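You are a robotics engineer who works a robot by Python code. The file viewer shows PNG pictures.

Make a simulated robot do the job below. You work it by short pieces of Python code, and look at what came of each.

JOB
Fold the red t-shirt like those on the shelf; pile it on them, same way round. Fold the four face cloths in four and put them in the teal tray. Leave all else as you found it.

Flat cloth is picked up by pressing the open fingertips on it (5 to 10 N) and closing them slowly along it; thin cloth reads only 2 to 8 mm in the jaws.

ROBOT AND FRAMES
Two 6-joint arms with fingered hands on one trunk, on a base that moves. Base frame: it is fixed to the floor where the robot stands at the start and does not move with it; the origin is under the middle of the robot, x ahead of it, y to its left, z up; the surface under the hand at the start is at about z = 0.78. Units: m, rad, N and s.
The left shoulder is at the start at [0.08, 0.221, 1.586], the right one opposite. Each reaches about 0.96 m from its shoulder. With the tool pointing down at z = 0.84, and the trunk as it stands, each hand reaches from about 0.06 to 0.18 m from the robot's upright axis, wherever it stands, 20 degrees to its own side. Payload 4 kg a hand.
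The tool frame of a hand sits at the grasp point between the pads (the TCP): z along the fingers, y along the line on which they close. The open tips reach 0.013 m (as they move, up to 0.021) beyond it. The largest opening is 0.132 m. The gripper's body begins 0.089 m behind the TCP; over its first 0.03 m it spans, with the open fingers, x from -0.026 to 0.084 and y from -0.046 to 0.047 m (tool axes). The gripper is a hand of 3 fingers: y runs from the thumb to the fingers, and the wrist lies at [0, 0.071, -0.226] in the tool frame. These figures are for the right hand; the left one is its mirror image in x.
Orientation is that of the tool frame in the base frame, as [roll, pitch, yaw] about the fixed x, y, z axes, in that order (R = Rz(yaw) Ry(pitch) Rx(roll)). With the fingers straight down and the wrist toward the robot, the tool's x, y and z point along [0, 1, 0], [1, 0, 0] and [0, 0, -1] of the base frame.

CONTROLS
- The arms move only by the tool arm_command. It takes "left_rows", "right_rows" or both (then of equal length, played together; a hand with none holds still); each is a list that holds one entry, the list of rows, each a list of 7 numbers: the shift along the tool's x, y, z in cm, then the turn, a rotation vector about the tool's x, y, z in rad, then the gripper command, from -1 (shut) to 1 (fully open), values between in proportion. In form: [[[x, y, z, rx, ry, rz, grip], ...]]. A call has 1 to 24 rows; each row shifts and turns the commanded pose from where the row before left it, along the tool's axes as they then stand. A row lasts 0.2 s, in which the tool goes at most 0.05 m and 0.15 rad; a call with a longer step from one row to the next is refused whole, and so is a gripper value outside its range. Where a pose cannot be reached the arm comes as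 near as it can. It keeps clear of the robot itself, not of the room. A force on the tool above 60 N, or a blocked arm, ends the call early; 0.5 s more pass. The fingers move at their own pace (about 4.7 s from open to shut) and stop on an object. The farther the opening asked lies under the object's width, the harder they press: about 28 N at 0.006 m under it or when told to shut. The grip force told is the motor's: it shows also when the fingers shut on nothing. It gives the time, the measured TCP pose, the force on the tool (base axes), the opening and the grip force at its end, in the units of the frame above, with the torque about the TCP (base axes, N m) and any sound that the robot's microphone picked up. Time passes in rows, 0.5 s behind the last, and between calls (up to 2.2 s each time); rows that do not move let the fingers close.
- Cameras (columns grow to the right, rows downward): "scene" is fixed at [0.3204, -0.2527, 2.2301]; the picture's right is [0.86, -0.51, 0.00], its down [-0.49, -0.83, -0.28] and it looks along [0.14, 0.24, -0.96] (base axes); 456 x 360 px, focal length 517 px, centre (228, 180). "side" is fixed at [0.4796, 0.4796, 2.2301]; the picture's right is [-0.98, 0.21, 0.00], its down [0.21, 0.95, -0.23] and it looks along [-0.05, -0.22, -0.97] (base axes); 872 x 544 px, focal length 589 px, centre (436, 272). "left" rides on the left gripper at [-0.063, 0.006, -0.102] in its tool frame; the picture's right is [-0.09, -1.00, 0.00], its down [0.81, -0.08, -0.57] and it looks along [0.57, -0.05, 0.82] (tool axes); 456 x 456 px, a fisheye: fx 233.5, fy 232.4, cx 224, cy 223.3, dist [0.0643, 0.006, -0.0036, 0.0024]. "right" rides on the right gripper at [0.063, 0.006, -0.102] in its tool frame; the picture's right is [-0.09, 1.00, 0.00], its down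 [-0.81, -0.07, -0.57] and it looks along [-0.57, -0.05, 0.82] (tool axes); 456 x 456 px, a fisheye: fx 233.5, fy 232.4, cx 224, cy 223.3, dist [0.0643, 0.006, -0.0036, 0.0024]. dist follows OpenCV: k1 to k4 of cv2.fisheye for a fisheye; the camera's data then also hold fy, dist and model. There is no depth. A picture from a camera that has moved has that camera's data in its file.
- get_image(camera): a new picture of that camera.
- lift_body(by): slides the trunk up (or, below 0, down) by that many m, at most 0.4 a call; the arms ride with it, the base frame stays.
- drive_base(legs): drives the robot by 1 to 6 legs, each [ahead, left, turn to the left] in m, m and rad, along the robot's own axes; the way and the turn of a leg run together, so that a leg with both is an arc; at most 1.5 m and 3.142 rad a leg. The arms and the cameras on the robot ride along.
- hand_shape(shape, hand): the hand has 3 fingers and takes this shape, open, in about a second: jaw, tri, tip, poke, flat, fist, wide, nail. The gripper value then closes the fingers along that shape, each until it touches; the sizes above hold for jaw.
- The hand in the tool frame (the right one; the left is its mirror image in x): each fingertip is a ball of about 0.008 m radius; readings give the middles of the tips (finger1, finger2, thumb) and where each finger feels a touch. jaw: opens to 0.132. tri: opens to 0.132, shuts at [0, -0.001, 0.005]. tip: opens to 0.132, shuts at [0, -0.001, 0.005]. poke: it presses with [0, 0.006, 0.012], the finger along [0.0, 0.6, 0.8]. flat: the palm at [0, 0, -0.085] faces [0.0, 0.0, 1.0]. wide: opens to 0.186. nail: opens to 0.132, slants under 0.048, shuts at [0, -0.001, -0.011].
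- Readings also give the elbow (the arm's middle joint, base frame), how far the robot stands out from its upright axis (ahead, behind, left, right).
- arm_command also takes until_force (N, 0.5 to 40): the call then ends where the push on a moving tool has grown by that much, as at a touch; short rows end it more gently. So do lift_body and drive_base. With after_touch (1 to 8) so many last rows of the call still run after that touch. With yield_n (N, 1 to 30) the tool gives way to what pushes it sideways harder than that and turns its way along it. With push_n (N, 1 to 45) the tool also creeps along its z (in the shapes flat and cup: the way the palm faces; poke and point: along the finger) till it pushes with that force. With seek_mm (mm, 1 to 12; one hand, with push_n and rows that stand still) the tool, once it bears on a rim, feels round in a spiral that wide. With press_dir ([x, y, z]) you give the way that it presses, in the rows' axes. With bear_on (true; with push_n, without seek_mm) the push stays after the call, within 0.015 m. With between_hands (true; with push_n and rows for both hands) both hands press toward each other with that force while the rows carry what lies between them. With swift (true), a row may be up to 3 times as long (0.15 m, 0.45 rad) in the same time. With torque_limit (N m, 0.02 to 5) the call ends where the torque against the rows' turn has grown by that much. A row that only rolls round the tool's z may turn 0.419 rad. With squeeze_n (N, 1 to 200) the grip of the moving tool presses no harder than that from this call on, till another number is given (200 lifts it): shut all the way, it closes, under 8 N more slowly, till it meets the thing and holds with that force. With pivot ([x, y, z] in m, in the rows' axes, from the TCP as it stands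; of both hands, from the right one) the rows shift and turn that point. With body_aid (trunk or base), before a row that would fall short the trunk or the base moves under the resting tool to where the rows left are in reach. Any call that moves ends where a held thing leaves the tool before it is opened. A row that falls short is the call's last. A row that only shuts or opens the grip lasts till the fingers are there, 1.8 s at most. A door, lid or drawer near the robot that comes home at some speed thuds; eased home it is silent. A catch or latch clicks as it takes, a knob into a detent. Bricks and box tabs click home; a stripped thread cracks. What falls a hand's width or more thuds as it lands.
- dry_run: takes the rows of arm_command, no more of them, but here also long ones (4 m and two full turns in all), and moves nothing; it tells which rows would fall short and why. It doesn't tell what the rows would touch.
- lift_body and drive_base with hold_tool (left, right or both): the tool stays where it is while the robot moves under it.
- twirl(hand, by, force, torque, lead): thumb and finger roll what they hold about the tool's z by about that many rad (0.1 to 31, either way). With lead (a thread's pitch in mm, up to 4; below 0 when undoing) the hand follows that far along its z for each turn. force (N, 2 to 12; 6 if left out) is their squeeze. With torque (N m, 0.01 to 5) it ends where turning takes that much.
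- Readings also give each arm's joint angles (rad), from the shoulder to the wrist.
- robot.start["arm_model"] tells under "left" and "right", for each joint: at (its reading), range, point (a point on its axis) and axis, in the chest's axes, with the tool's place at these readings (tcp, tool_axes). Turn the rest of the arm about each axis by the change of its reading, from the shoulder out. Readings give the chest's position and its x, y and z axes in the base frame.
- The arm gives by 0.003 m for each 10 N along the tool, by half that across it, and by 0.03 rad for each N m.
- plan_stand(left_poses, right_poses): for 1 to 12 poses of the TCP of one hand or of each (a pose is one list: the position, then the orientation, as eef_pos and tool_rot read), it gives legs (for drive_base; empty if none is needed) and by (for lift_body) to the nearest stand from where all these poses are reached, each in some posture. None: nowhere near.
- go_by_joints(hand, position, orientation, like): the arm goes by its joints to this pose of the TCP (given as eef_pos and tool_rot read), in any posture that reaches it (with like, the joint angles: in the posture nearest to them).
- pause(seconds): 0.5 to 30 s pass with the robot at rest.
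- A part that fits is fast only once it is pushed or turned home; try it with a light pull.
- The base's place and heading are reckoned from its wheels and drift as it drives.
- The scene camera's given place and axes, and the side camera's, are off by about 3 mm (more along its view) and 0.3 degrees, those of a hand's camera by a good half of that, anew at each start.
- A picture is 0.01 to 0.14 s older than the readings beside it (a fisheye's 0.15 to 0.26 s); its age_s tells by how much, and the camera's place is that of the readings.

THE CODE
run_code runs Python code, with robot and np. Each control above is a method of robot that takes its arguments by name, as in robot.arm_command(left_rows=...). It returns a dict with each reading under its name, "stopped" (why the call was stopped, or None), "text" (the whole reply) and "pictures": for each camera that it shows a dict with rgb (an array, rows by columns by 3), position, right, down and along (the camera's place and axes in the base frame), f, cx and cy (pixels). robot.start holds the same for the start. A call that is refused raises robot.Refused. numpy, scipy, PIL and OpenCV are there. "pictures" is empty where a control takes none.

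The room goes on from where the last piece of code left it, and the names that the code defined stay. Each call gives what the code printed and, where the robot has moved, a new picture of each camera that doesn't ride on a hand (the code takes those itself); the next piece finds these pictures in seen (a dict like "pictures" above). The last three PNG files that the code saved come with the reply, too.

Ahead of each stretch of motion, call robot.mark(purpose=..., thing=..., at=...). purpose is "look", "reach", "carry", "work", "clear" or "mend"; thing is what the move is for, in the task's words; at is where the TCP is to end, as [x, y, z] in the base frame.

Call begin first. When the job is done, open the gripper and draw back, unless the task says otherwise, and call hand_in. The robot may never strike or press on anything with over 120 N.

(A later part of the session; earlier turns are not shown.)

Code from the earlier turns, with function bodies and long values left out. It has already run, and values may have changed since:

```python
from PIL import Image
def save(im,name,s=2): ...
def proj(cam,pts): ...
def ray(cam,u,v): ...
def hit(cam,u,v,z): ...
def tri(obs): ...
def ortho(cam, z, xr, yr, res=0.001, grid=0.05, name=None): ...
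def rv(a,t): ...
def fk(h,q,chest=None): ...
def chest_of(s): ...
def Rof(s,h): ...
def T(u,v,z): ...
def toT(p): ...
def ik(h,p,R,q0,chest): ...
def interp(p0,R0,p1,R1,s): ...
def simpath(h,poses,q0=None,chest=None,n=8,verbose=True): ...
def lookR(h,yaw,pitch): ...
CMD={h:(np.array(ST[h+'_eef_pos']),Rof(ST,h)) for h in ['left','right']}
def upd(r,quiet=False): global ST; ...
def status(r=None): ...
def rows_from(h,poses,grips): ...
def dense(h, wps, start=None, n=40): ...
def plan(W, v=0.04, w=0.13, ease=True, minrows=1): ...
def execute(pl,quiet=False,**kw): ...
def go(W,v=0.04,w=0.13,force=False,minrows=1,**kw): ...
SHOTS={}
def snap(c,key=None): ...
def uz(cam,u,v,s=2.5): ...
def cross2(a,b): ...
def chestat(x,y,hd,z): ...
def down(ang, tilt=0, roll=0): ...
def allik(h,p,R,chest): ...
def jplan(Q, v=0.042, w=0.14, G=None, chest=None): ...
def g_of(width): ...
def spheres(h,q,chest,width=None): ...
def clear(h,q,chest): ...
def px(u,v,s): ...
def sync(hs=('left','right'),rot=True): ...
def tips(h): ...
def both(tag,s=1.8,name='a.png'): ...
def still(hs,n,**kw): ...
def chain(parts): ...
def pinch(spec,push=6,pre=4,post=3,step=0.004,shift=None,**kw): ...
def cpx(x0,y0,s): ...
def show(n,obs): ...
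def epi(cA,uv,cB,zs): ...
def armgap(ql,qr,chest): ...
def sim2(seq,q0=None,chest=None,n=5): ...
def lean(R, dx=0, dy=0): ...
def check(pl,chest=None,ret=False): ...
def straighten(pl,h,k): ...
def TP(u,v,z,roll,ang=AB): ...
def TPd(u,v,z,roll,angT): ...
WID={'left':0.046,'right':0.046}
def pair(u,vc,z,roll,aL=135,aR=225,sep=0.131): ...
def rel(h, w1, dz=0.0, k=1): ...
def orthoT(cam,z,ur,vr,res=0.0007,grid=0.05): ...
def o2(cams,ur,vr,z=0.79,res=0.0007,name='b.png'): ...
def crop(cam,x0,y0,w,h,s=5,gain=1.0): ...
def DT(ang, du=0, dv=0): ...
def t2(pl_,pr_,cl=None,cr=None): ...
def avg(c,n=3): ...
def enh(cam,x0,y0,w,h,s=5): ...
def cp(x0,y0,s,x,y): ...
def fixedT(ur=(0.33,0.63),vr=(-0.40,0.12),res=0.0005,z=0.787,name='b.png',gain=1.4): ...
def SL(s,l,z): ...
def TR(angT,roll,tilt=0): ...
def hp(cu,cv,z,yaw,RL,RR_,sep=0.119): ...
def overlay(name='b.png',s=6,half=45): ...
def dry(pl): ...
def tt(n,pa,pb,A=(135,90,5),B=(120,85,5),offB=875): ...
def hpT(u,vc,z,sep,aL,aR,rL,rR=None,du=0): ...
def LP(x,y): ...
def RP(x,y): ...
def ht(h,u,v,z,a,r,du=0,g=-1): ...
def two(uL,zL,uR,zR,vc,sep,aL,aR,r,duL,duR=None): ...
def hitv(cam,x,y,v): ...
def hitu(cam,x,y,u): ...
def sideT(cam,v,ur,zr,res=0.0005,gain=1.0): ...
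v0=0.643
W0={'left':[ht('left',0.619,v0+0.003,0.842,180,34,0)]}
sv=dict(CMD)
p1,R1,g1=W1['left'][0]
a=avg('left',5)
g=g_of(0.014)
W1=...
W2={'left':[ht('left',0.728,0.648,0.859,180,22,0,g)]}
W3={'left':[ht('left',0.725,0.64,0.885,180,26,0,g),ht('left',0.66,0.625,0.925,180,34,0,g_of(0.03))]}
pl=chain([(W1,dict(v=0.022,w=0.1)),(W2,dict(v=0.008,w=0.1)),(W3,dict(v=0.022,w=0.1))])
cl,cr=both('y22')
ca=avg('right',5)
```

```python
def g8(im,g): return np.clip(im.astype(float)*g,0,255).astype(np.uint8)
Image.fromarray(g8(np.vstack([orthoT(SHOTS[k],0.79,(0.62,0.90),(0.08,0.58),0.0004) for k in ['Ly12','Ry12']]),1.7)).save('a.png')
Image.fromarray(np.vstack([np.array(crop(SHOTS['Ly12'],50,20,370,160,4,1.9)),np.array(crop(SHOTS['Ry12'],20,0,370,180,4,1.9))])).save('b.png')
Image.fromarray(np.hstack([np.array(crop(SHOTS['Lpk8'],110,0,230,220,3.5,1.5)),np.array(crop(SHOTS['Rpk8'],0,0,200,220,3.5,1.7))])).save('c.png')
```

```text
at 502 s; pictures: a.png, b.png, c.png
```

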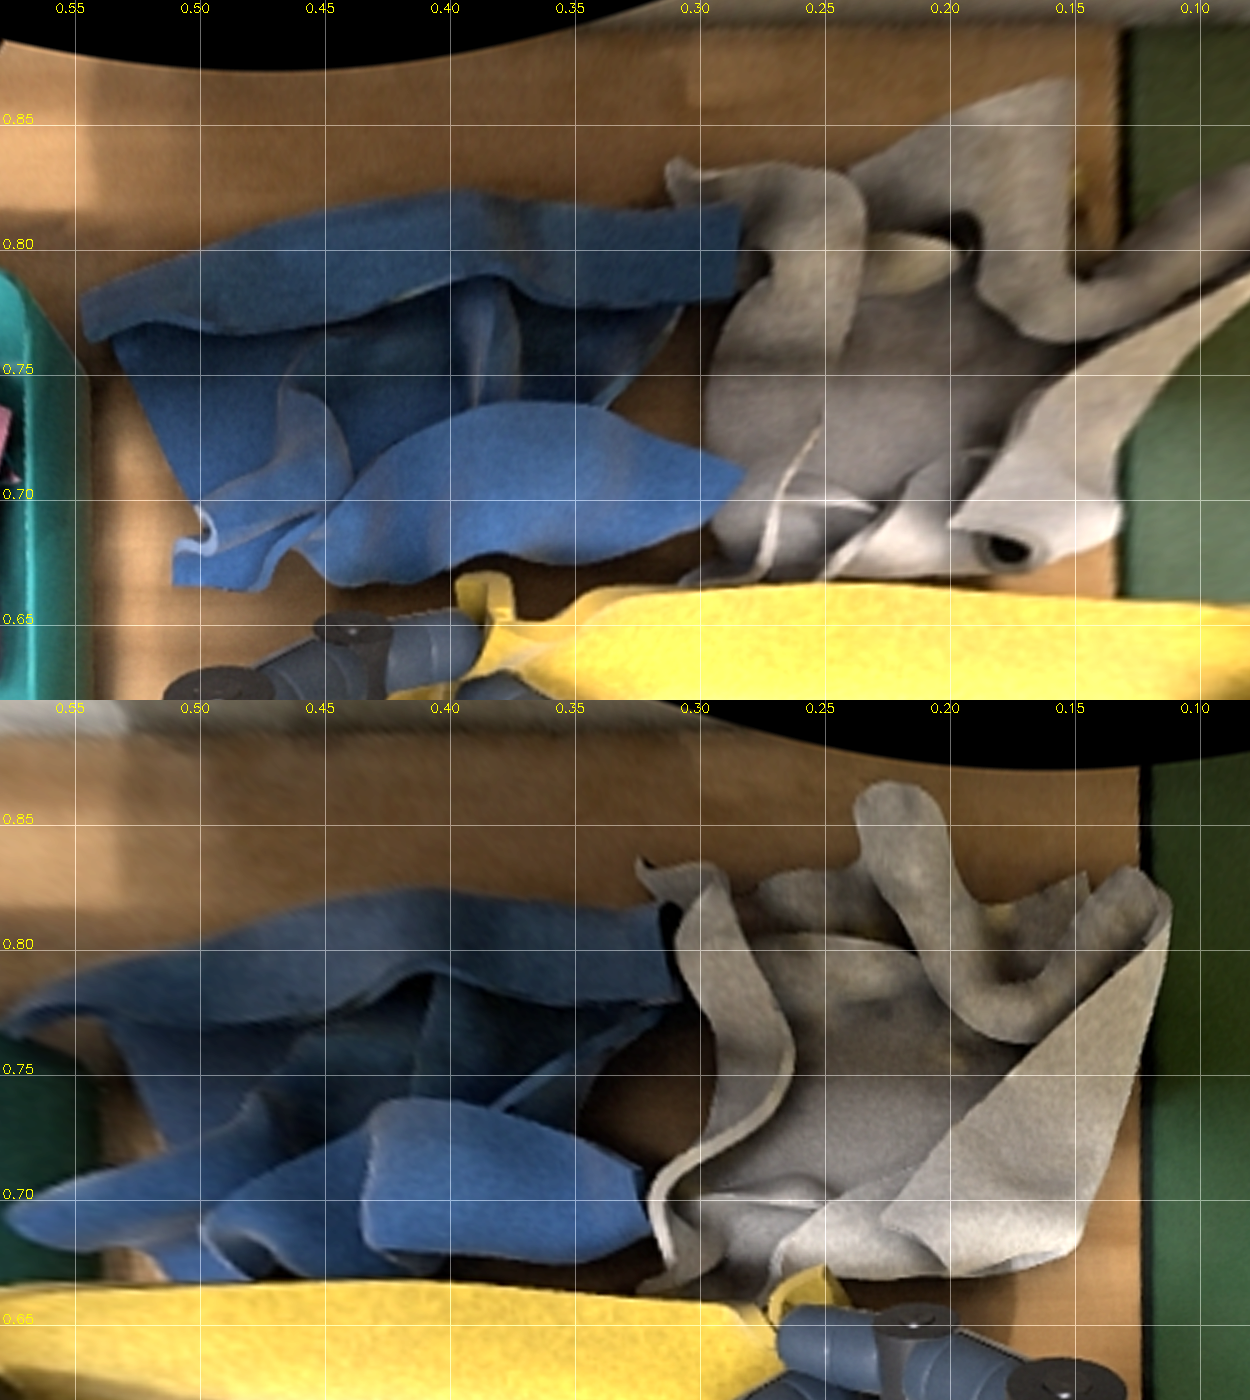

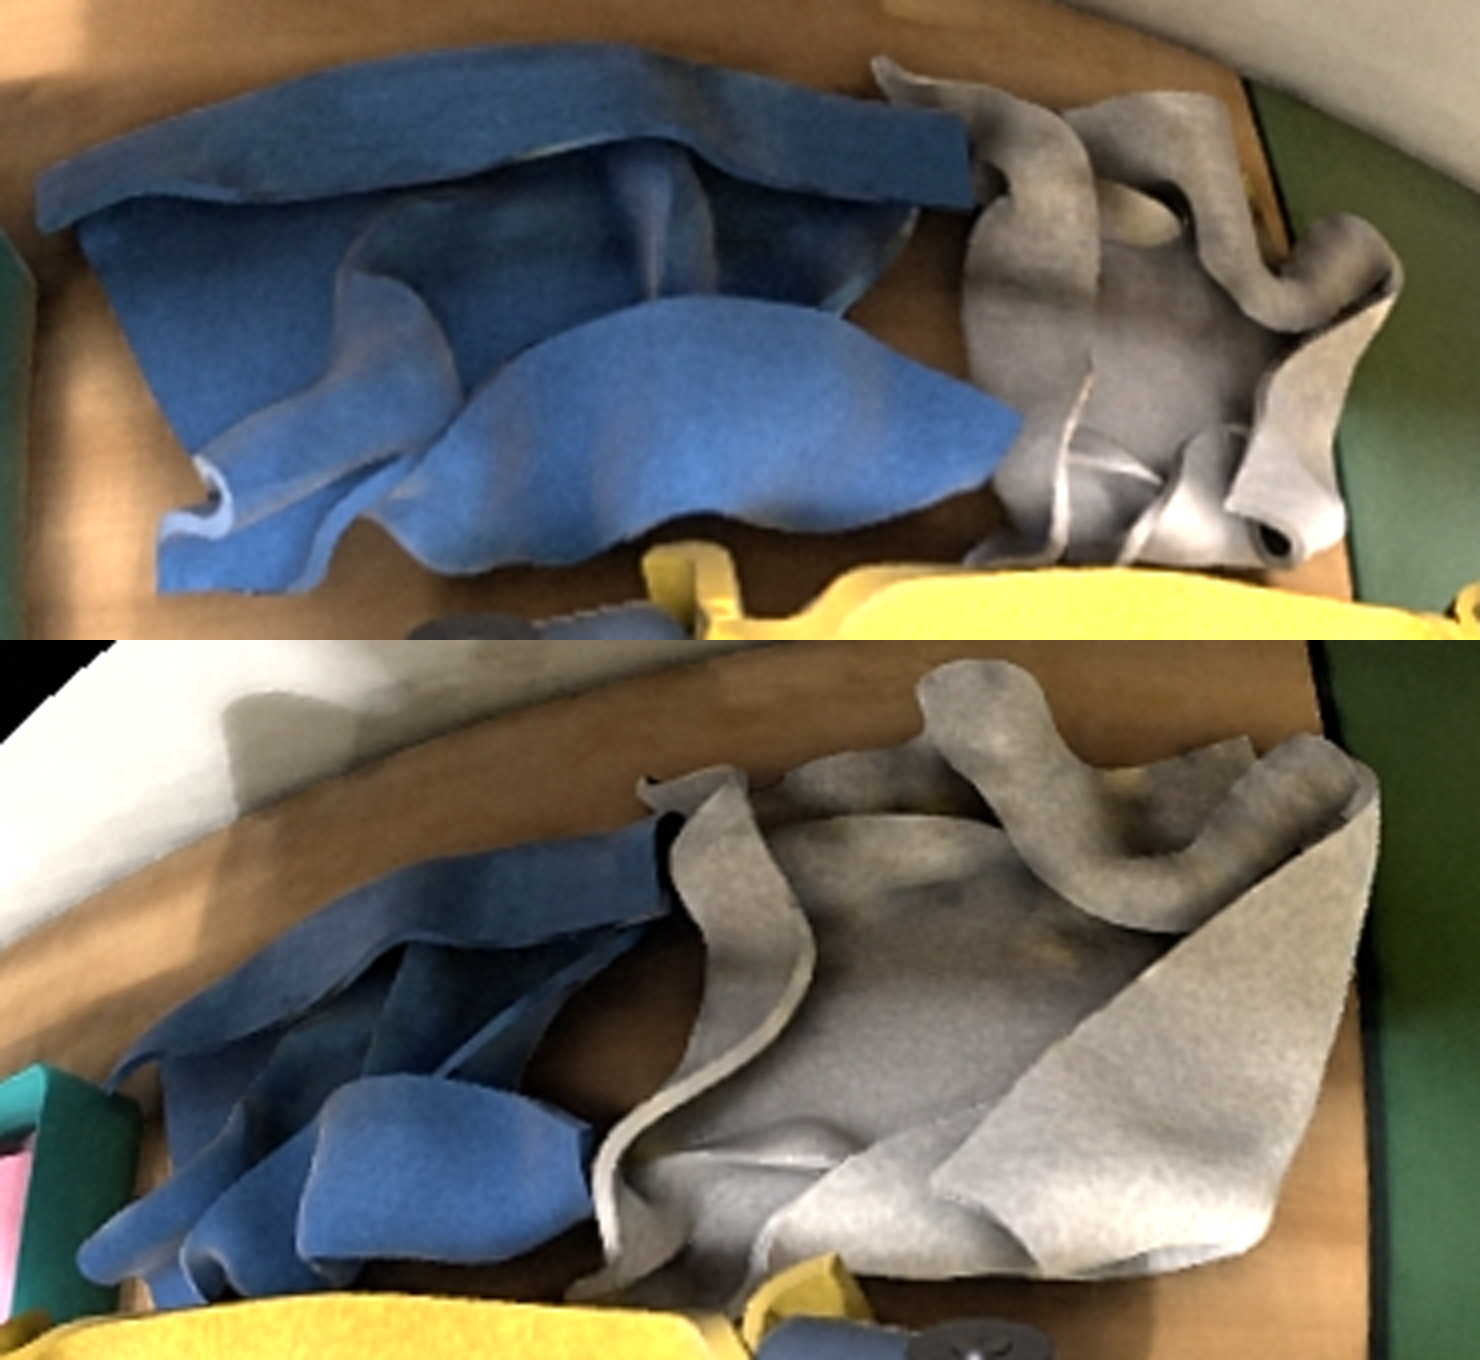

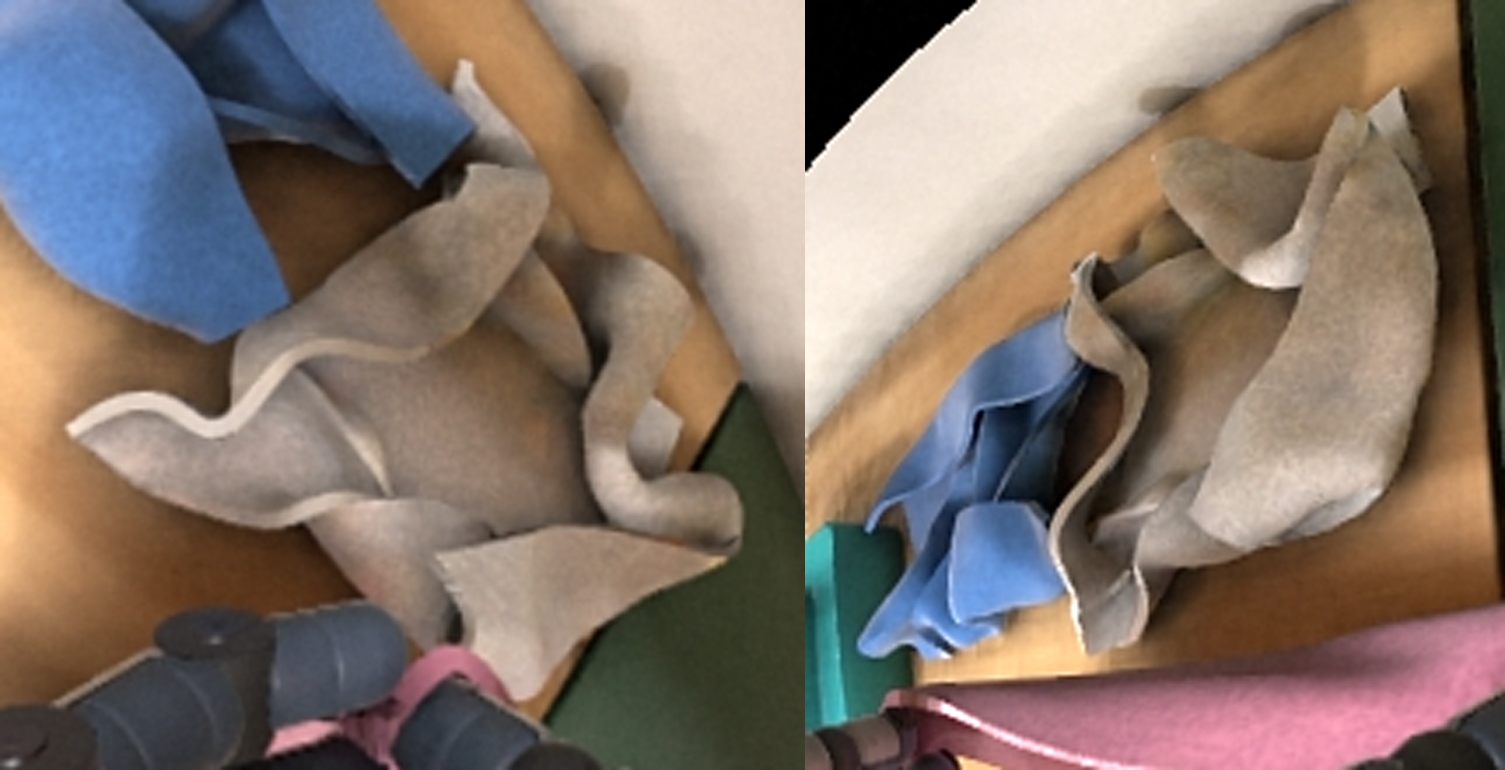

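```python
WID['left']=WID['right']=0.034
W={'left':[ht('left',0.64,0.55,0.905,168,28,-4,g_of(0.034)),ht('left',0.655,0.485,0.868,152,20,-4,g_of(0.034))],
   'right':[ht('right',0.58,0.19,0.875,255,32,-10,g_of(0.034)),ht('right',0.655,0.30,0.868,245,22,-10,g_of(0.034))]}
robot.mark(purpose='reach',thing='blue face cloth',at=[float(x) for x in W['left'][-1][0]])
pl=plan(W,v=0.032,w=0.11); ok=check(pl)
if ok and dry(pl): r=execute(pl)
cl,cr=both('b0')
Image.fromarray(g8(np.vstack([orthoT(c,0.79,(0.62,0.86),(0.24,0.58),0.0004) for c in [cl,cr]]),1.5)).save('b.png')
```

```text
check left 9 rows err 0.0000 marg 0.25 jump 0.05 (0.026, 'tip', 'trayR') [ 0.06  0.3   1.53  0.64 -0.9   2.4 ] max row 2.2 cm 0.072
check right 9 rows err 0.0000 marg 0.25 jump 0.10 (0.044, 'wrist', 'shelf1') [-0.16  0.43  1.32  0.97 -1.04  1.89] max row 3.1 cm 0.058
  arm gap (0.112, 'fing', 'fing')
dry: ['every row is in reach']
t=505.3 stopped=None chest z 1.341
  left [0.7193 0.3817 0.8642] T [0.654 0.485 0.864] dcmd [-0.9  0.1 -3.8] drot 0.002 F [-1.5, -2.3, -1.3] w 0.0324 gf 0.1 (0.033, 'tip', 'trayR')
  right [0.6919 0.1991 0.8663] T [0.654 0.3   0.866] dcmd [-0.6  0.4 -1.7] drot 0.002 F [1.2, 0.9, 0.5] w 0.0335 gf 0.0 (0.044, 'wrist', 'shelf1')
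at 505 s; pictures: scene, side, a.png, b.png
```

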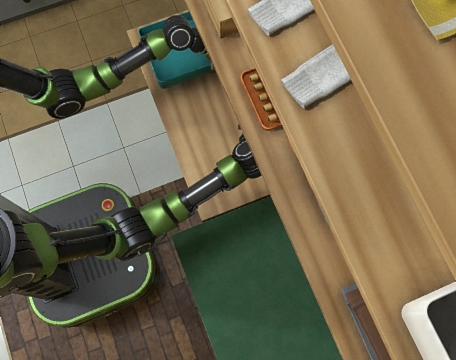

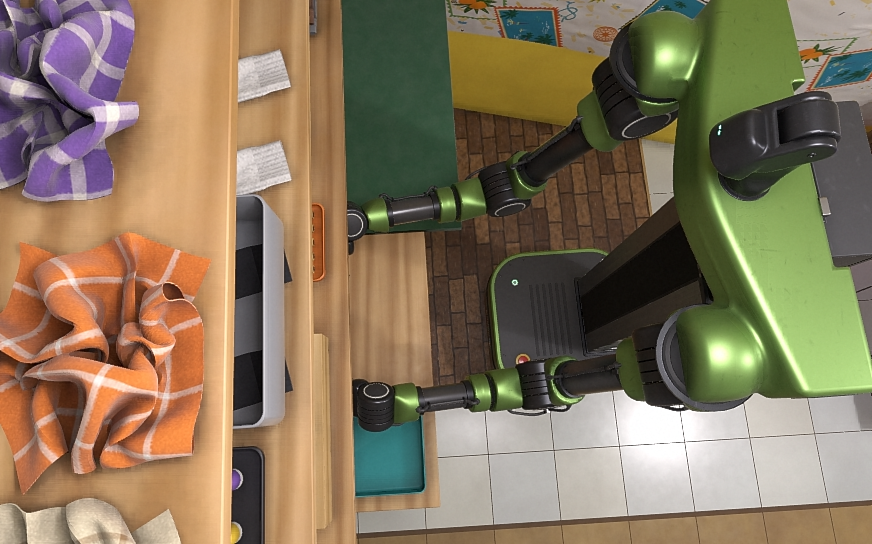

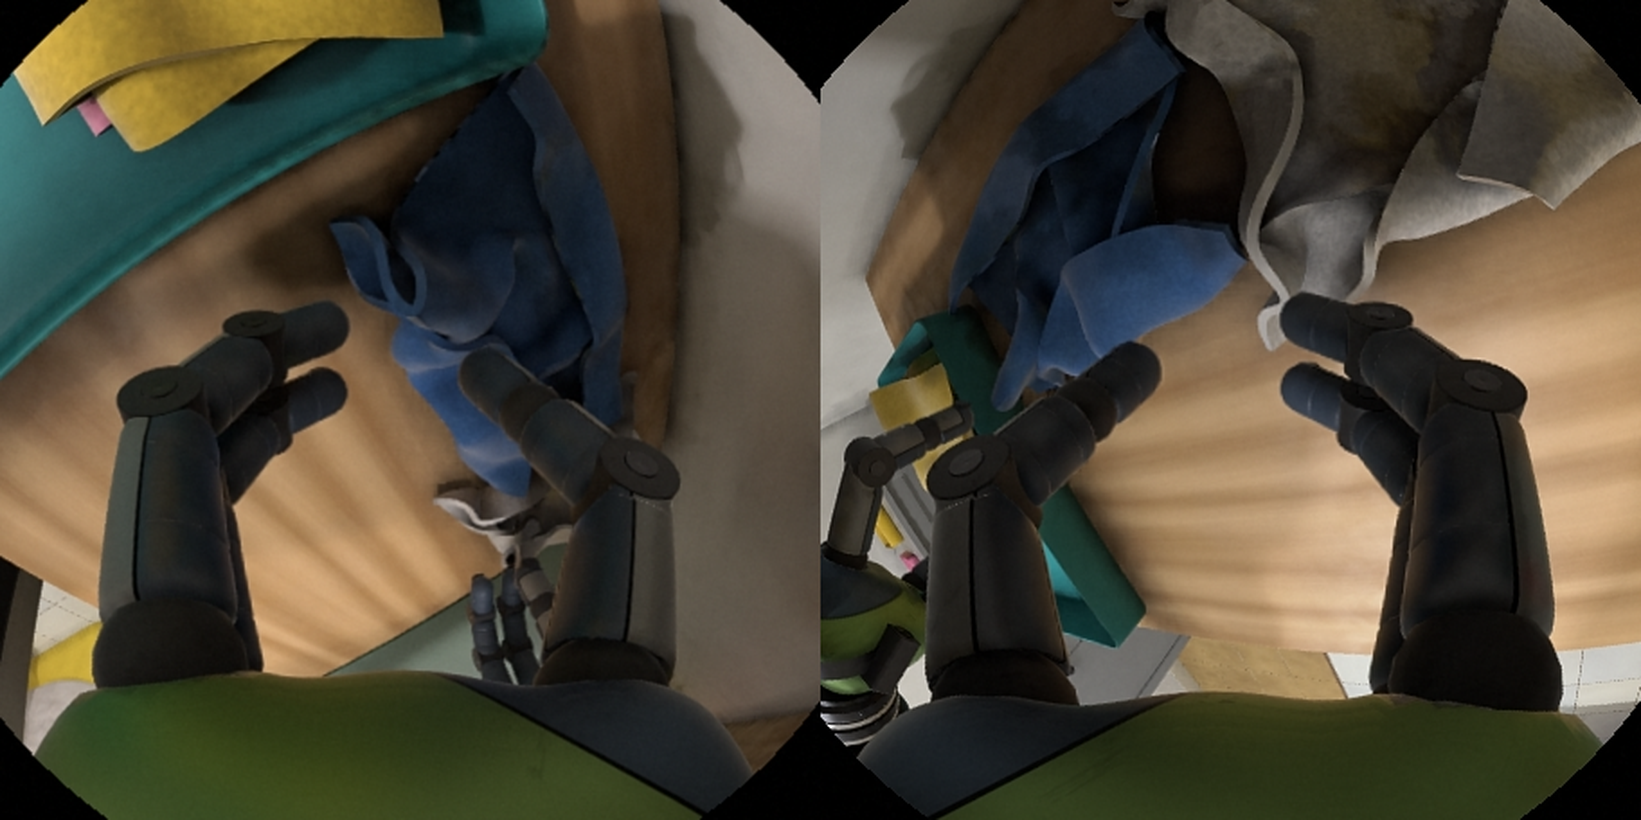

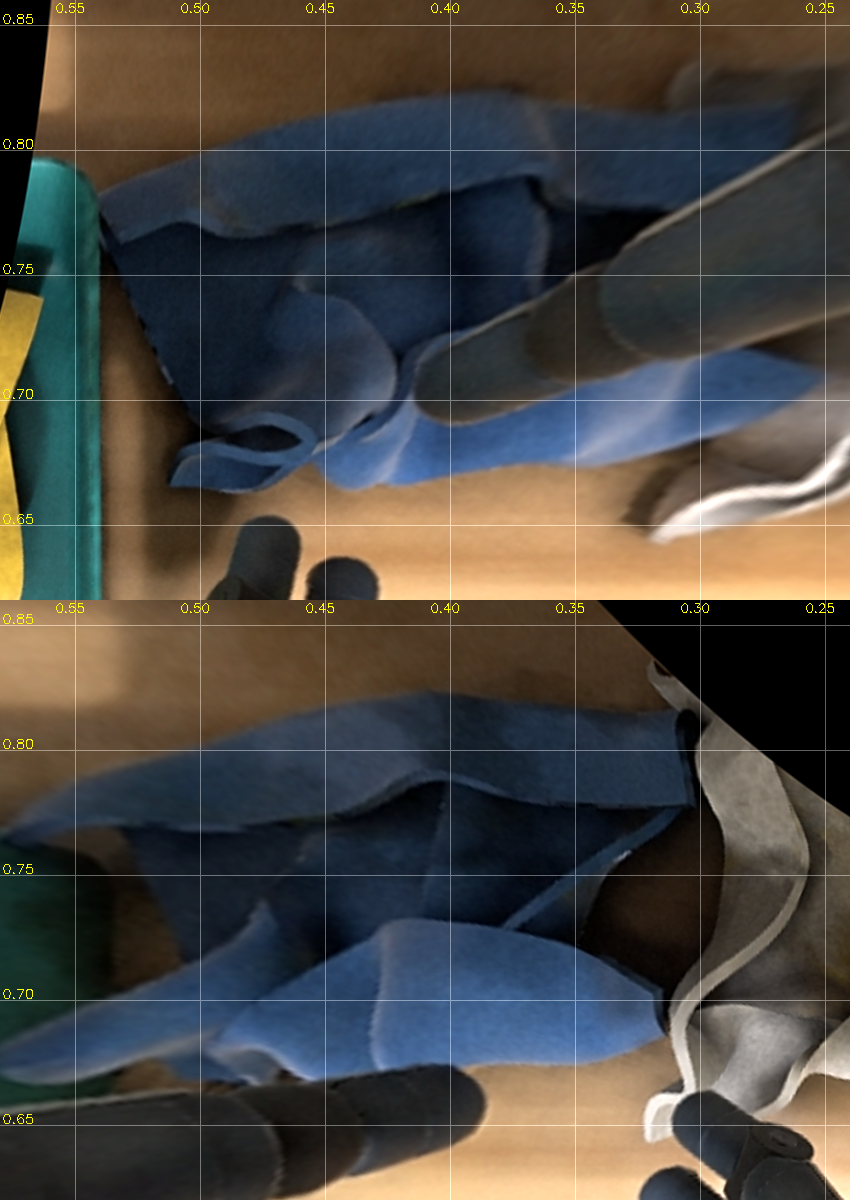

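```python
a=avg('left',6); b=avg('right',6)
Image.fromarray(np.hstack([np.array(crop(a,170,100,150,190,5,2.2)),np.array(crop(b,80,10,200,220,4.3,2.2))[:950].tolist() and np.pad(np.array(crop(b,80,10,200,220,4,2.2)),((0,70),(0,0),(0,0)))])).save('a.png')
Image.fromarray(np.vstack([np.array(crop(SHOTS['Ly9'],0,0,456,170,3.2,2.0)),np.array(crop(SHOTS['Ly14'],100,0,228,60,6.4,1.5))[:,:1459],np.array(crop(SHOTS['Ry13'],0,0,228,100,6.4,1.5))[:,:1459]])).save('b.png')
Image.fromarray(np.array(crop(SHOTS['Ry22'],60,0,160,110,8,1.5))).save('c.png')
```

```text
at 505 s; pictures: a.png, b.png, c.png
```

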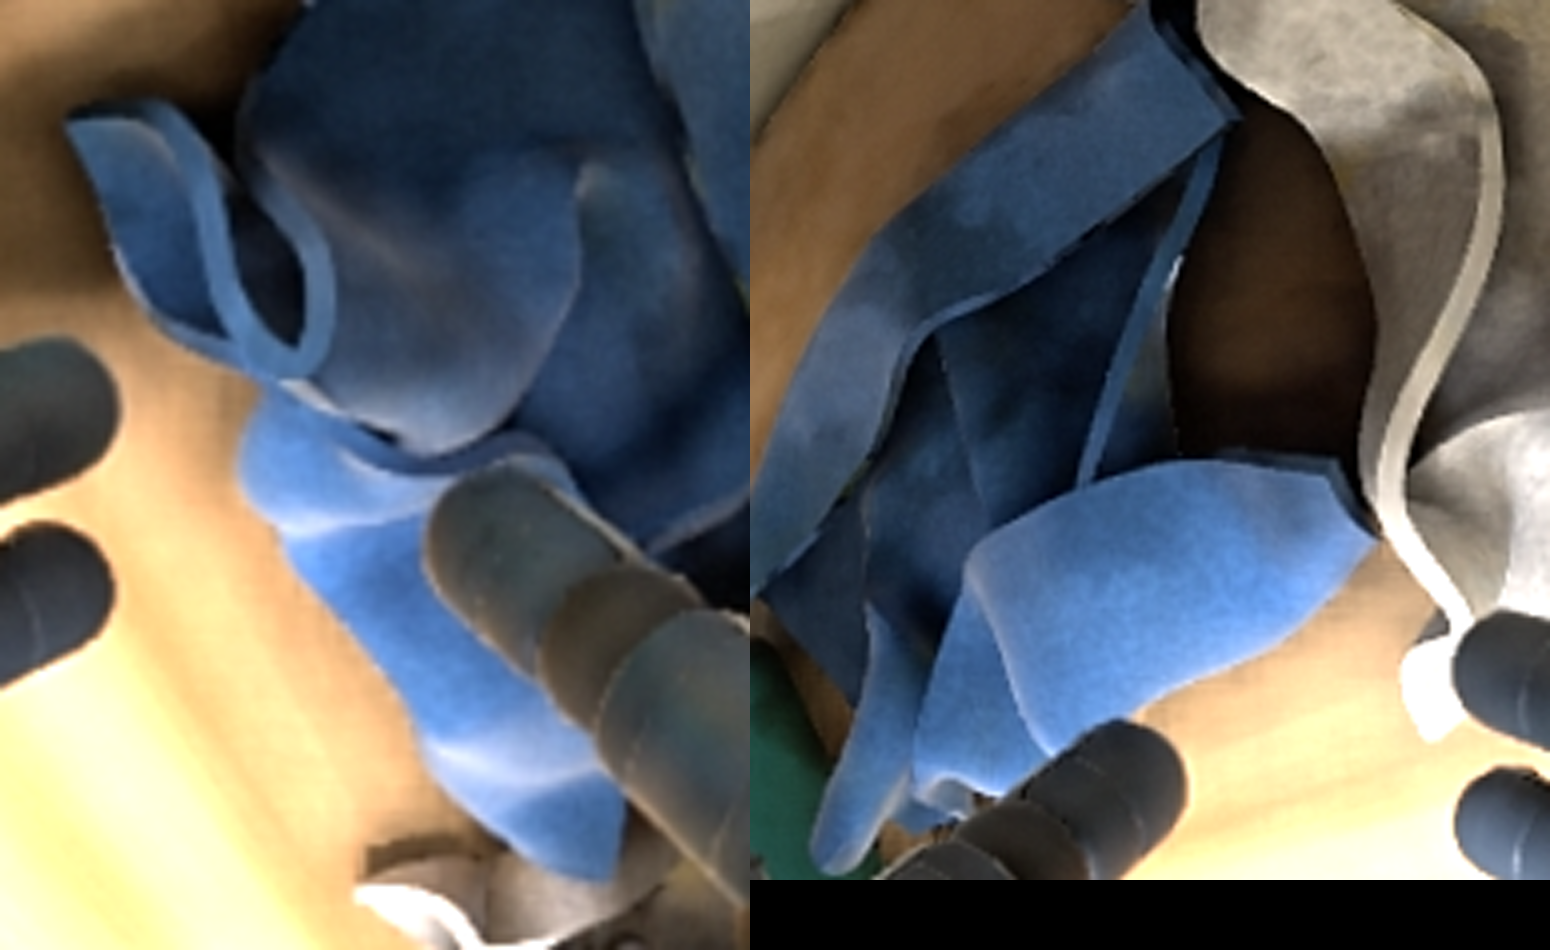

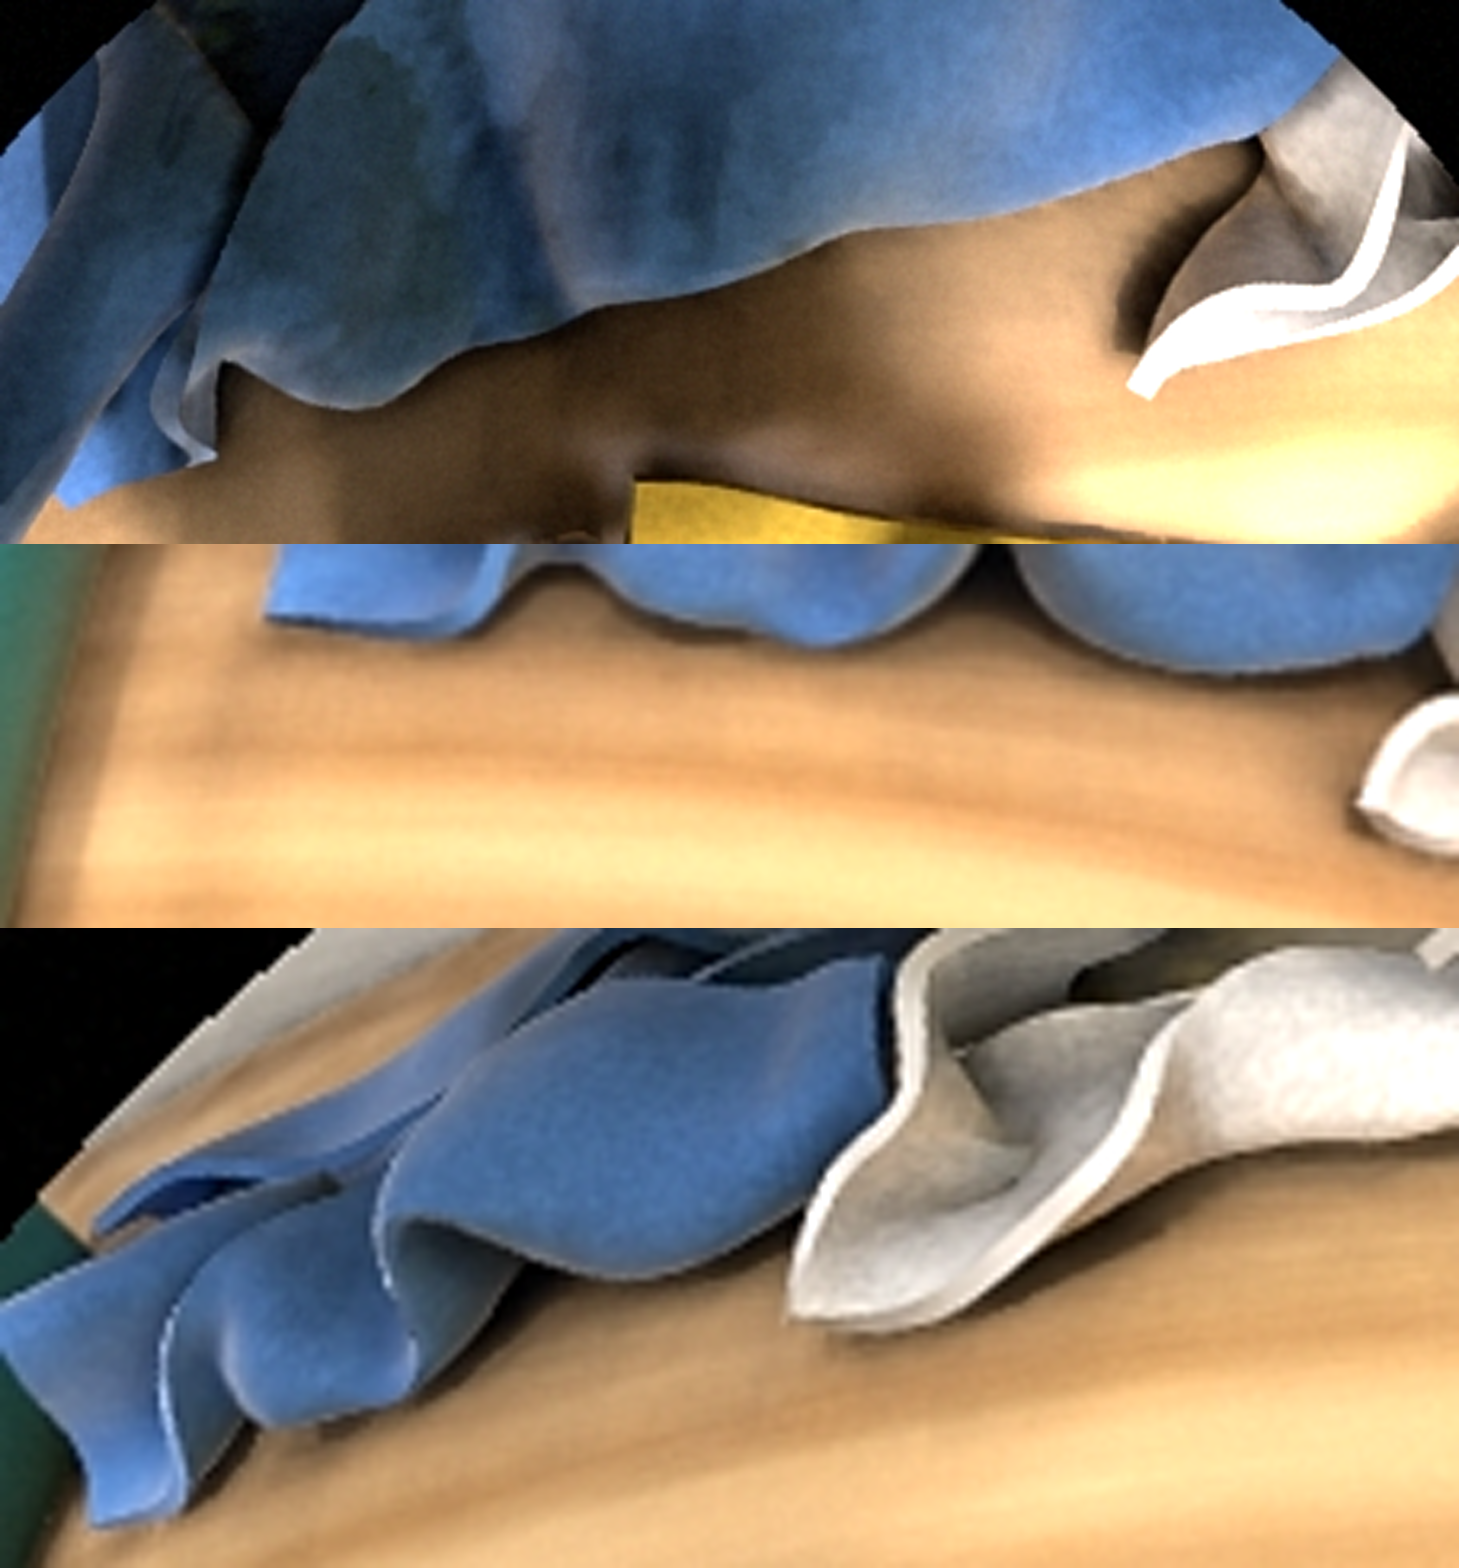

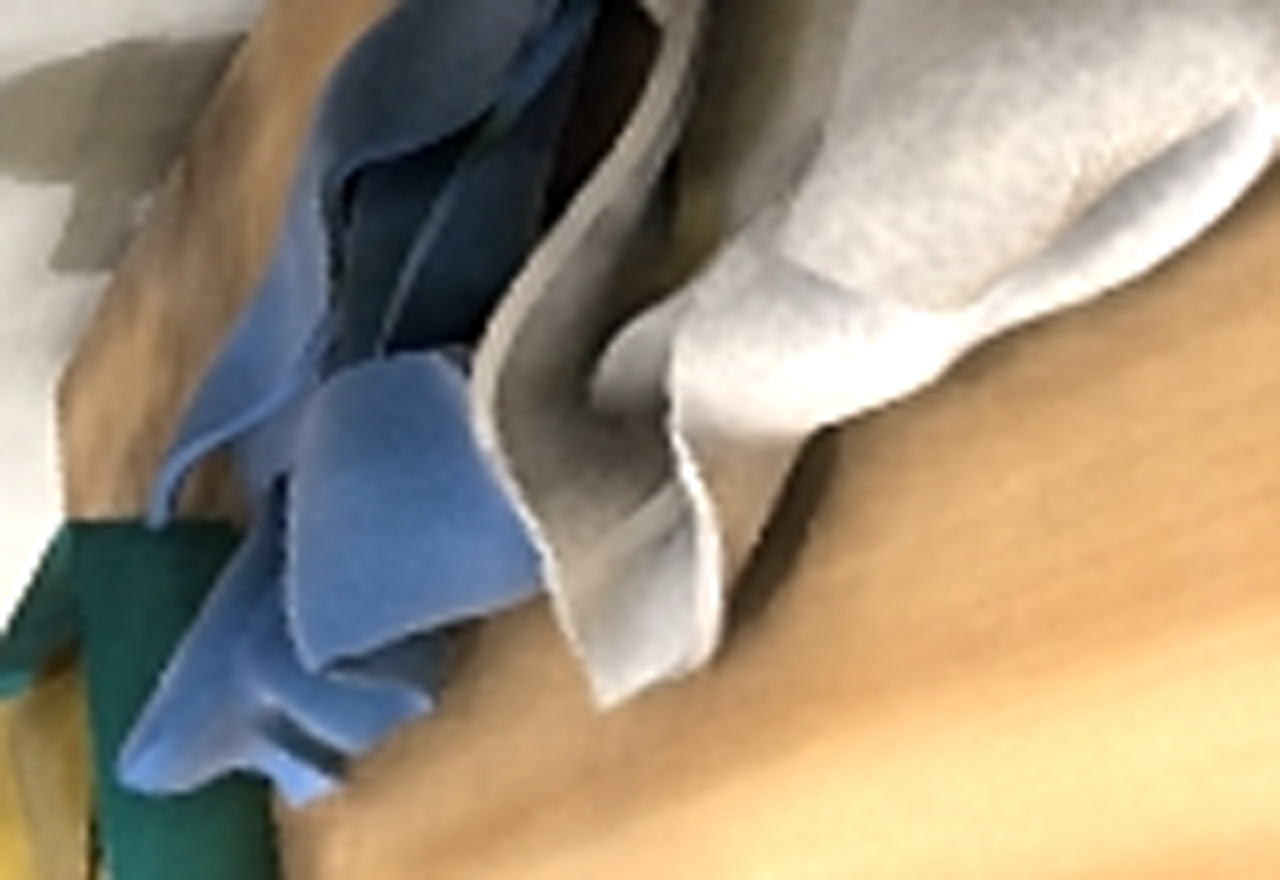

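```python
X,e=tri([(SHOTS['Ly9'],*LP(643,219)),(SHOTS['Ry9'],*RP(927,169)),(SHOTS['Ry6'],*RP(1331,152)),(cr,*RP(1272,348))]); print('tip',np.round(toT(X),3),e)
Image.fromarray(g8(np.vstack([np.hstack([orthoT(SHOTS[k],z,(0.61,0.76),(0.20,0.36),0.0003,grid=0.02) for k in ['Rb0','Ly12','Lpk8']]) for z in (0.785,0.805)]),1.3)).save('a.png')
```

```text
tip [0.644 0.321 0.793] [array([ 0. , -3.3]), array([1.5, 0.8]), array([2. , 0.7]), array([-1.8,  1.6])]
at 505 s; pictures: a.png
```

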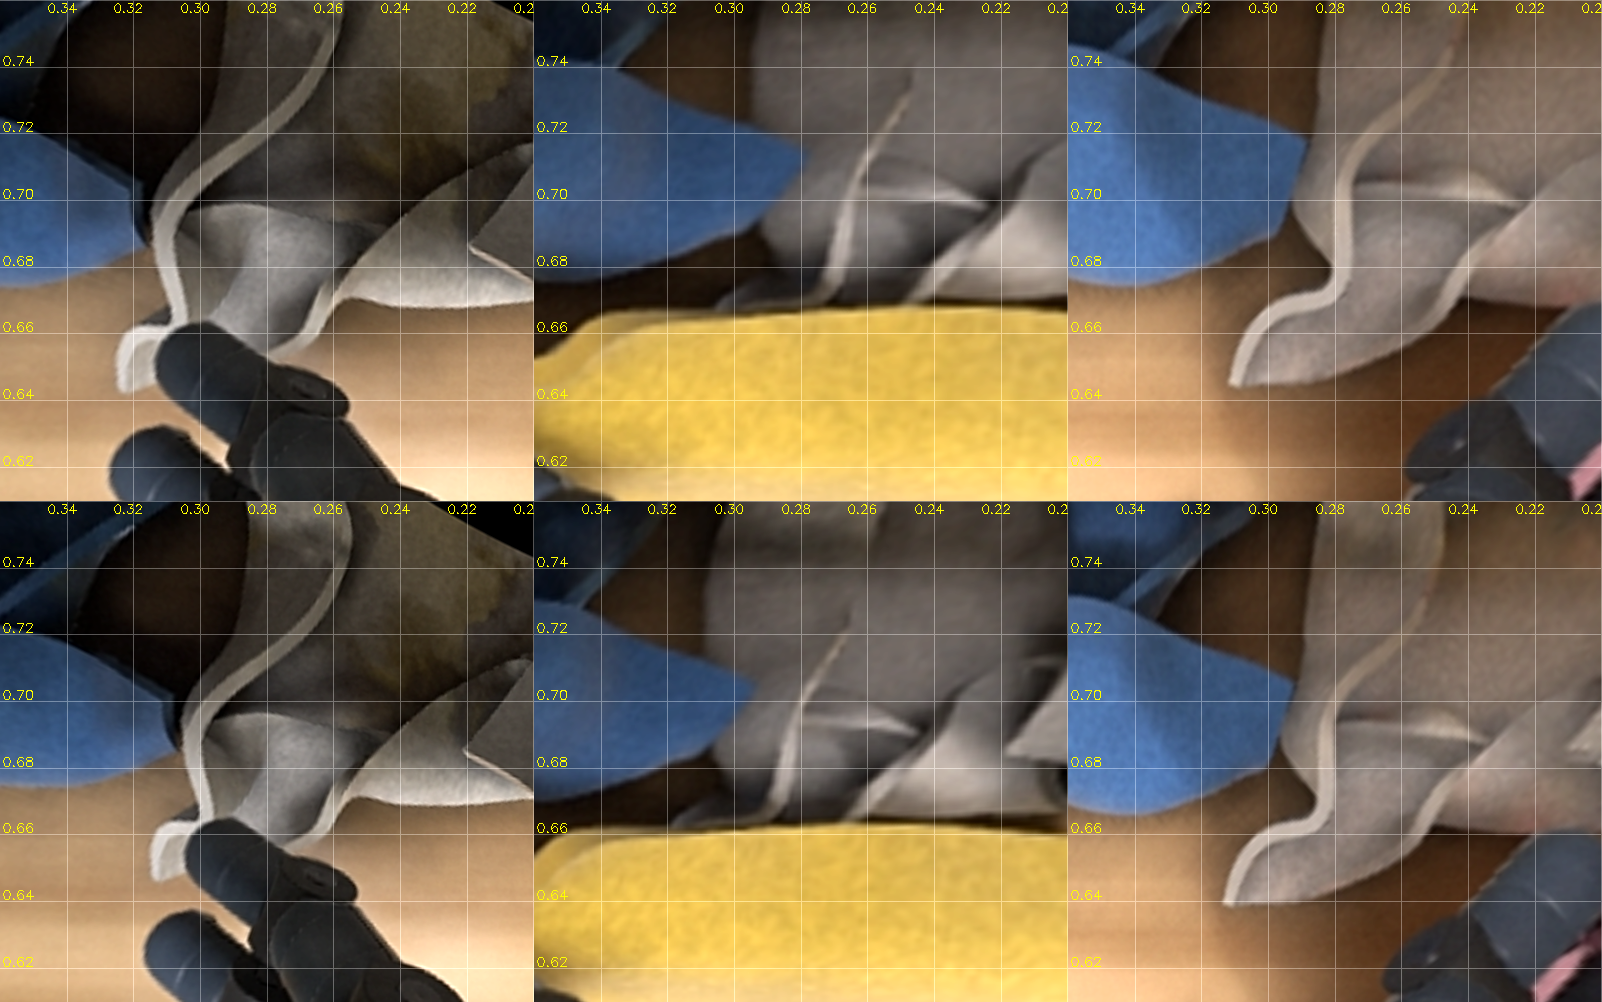

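```python
WID['left']=0.036
W={'left':[ht('left',0.652,0.41,0.865,140,14,-4,g_of(0.036)),ht('left',0.655,0.32,0.845,128,7,-3,g_of(0.036)),ht('left',0.657,0.304,0.83,126,5,-2,g_of(0.036)),ht('left',0.657,0.304,0.809,125,4,0,g_of(0.036))],
   'right':[ht('right',0.61,0.19,0.875,250,22,-10,g_of(0.034)),ht('right',0.57,0.11,0.875,254,22,-10,g_of(0.034)),ht('right',0.56,0.095,0.875,255,22,-10,g_of(0.034)),ht('right',0.555,0.09,0.875,255,22,-10,g_of(0.034))]}
robot.mark(purpose='reach',thing='grey face cloth',at=[float(x) for x in W['left'][-1][0]])
pl=plan(W,v=0.026,w=0.1); ok=check(pl)
if ok and dry(pl): r=execute(pl)
cl,cr=both('g0'); print([np.round(toT(t),3) for t in tips('left')])
```

```text
check left 11 rows err 0.0000 marg 0.60 jump 0.14 (0.022, 'wrist', 'shelf1') [-0.25  0.63  0.95  0.56 -1.04  2.27] max row 2.5 cm 0.069
check right 11 rows err 0.0000 marg 0.37 jump 0.06 (0.037, 'wrist', 'shelf1') [ 0.29  0.25  1.61  1.14 -1.63  1.68] max row 2.5 cm 0.019
  arm gap (0.115, 'fing', 'fing')
dry: ['every row is in reach']
t=508.8 stopped=None chest z 1.341
  left [0.6936 0.2015 0.8054] T [0.656 0.303 0.805] dcmd [-1.5 -0.8 -3.6] drot 0.003 F [-0.7, -1.3, 0.4] w 0.0338 gf 0.1 (0.054, 'wrist', 'shelf1')
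  right [0.5609 0.006  0.8734] T [0.554 0.09  0.873] dcmd [-1.3  0.  -1.6] drot 0.004 F [1.6, 0.5, 0.7] w 0.0335 gf 0.1 (0.054, 'wrist', 'shelf1')
[array([0.651, 0.331, 0.797]), array([0.631, 0.316, 0.798]), array([0.671, 0.281, 0.803])]
at 509 s; pictures: scene, side, a.png
```

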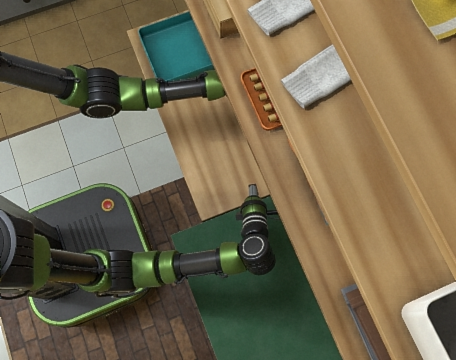

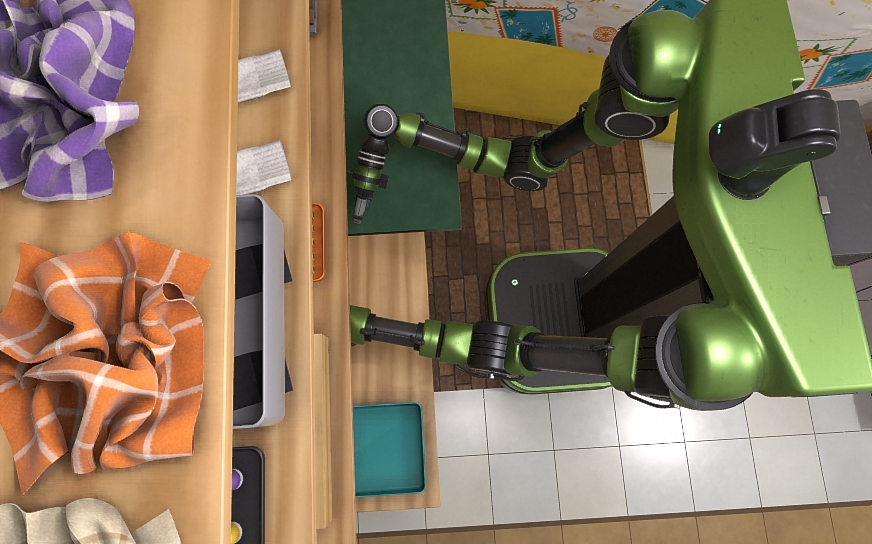

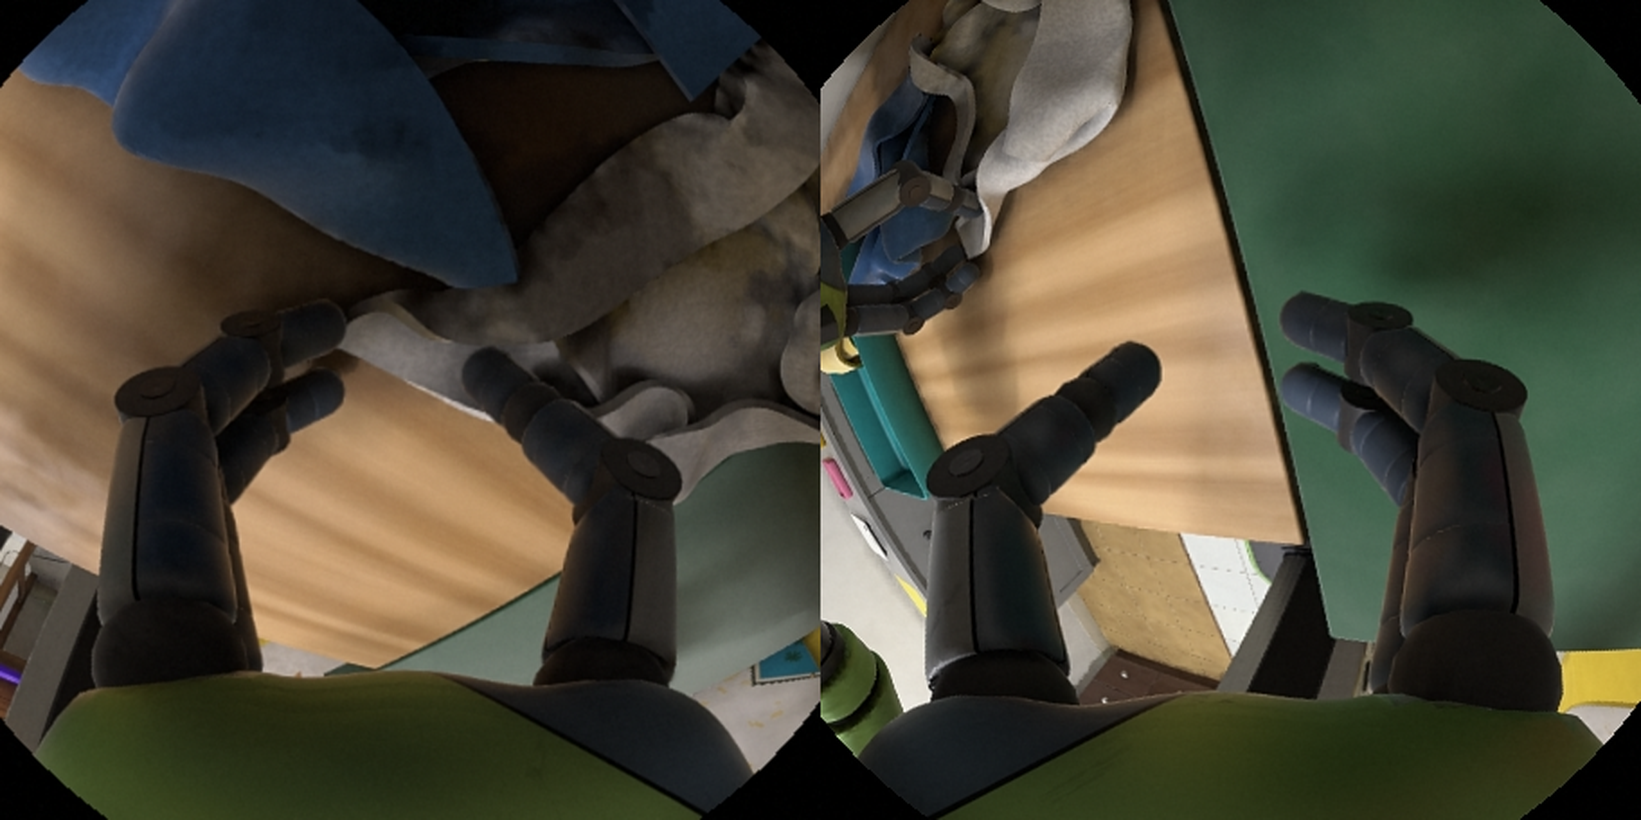

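```python
r=pinch({'left':-1},push=7,pre=5)
cl,cr=both('g1')
```

```text
t=512.3 stopped=None chest z 1.341
  left [0.7021 0.1876 0.7931] T [0.666 0.29  0.793] dcmd [0. 0. 0.] drot 0.005 F [-1.8, 1.3, 5.9] w 0.0101 gf 27.5 (0.067, 'wrist', 'shelf1')
  right [0.5607 0.0064 0.8736] T [0.553 0.09  0.874] dcmd [-1.5  0.4 -1.4] drot 0.004 F [1.4, 0.7, 0.8] w 0.0335 gf 0.1 (0.054, 'wrist', 'shelf1')
left [[-0.0119, 0.0113, 0.0034], [0.0124, 0.0018, -0.0001], [-0.0006, -0.0032, -0.0004]]
at 512 s; pictures: scene, side, a.png
```

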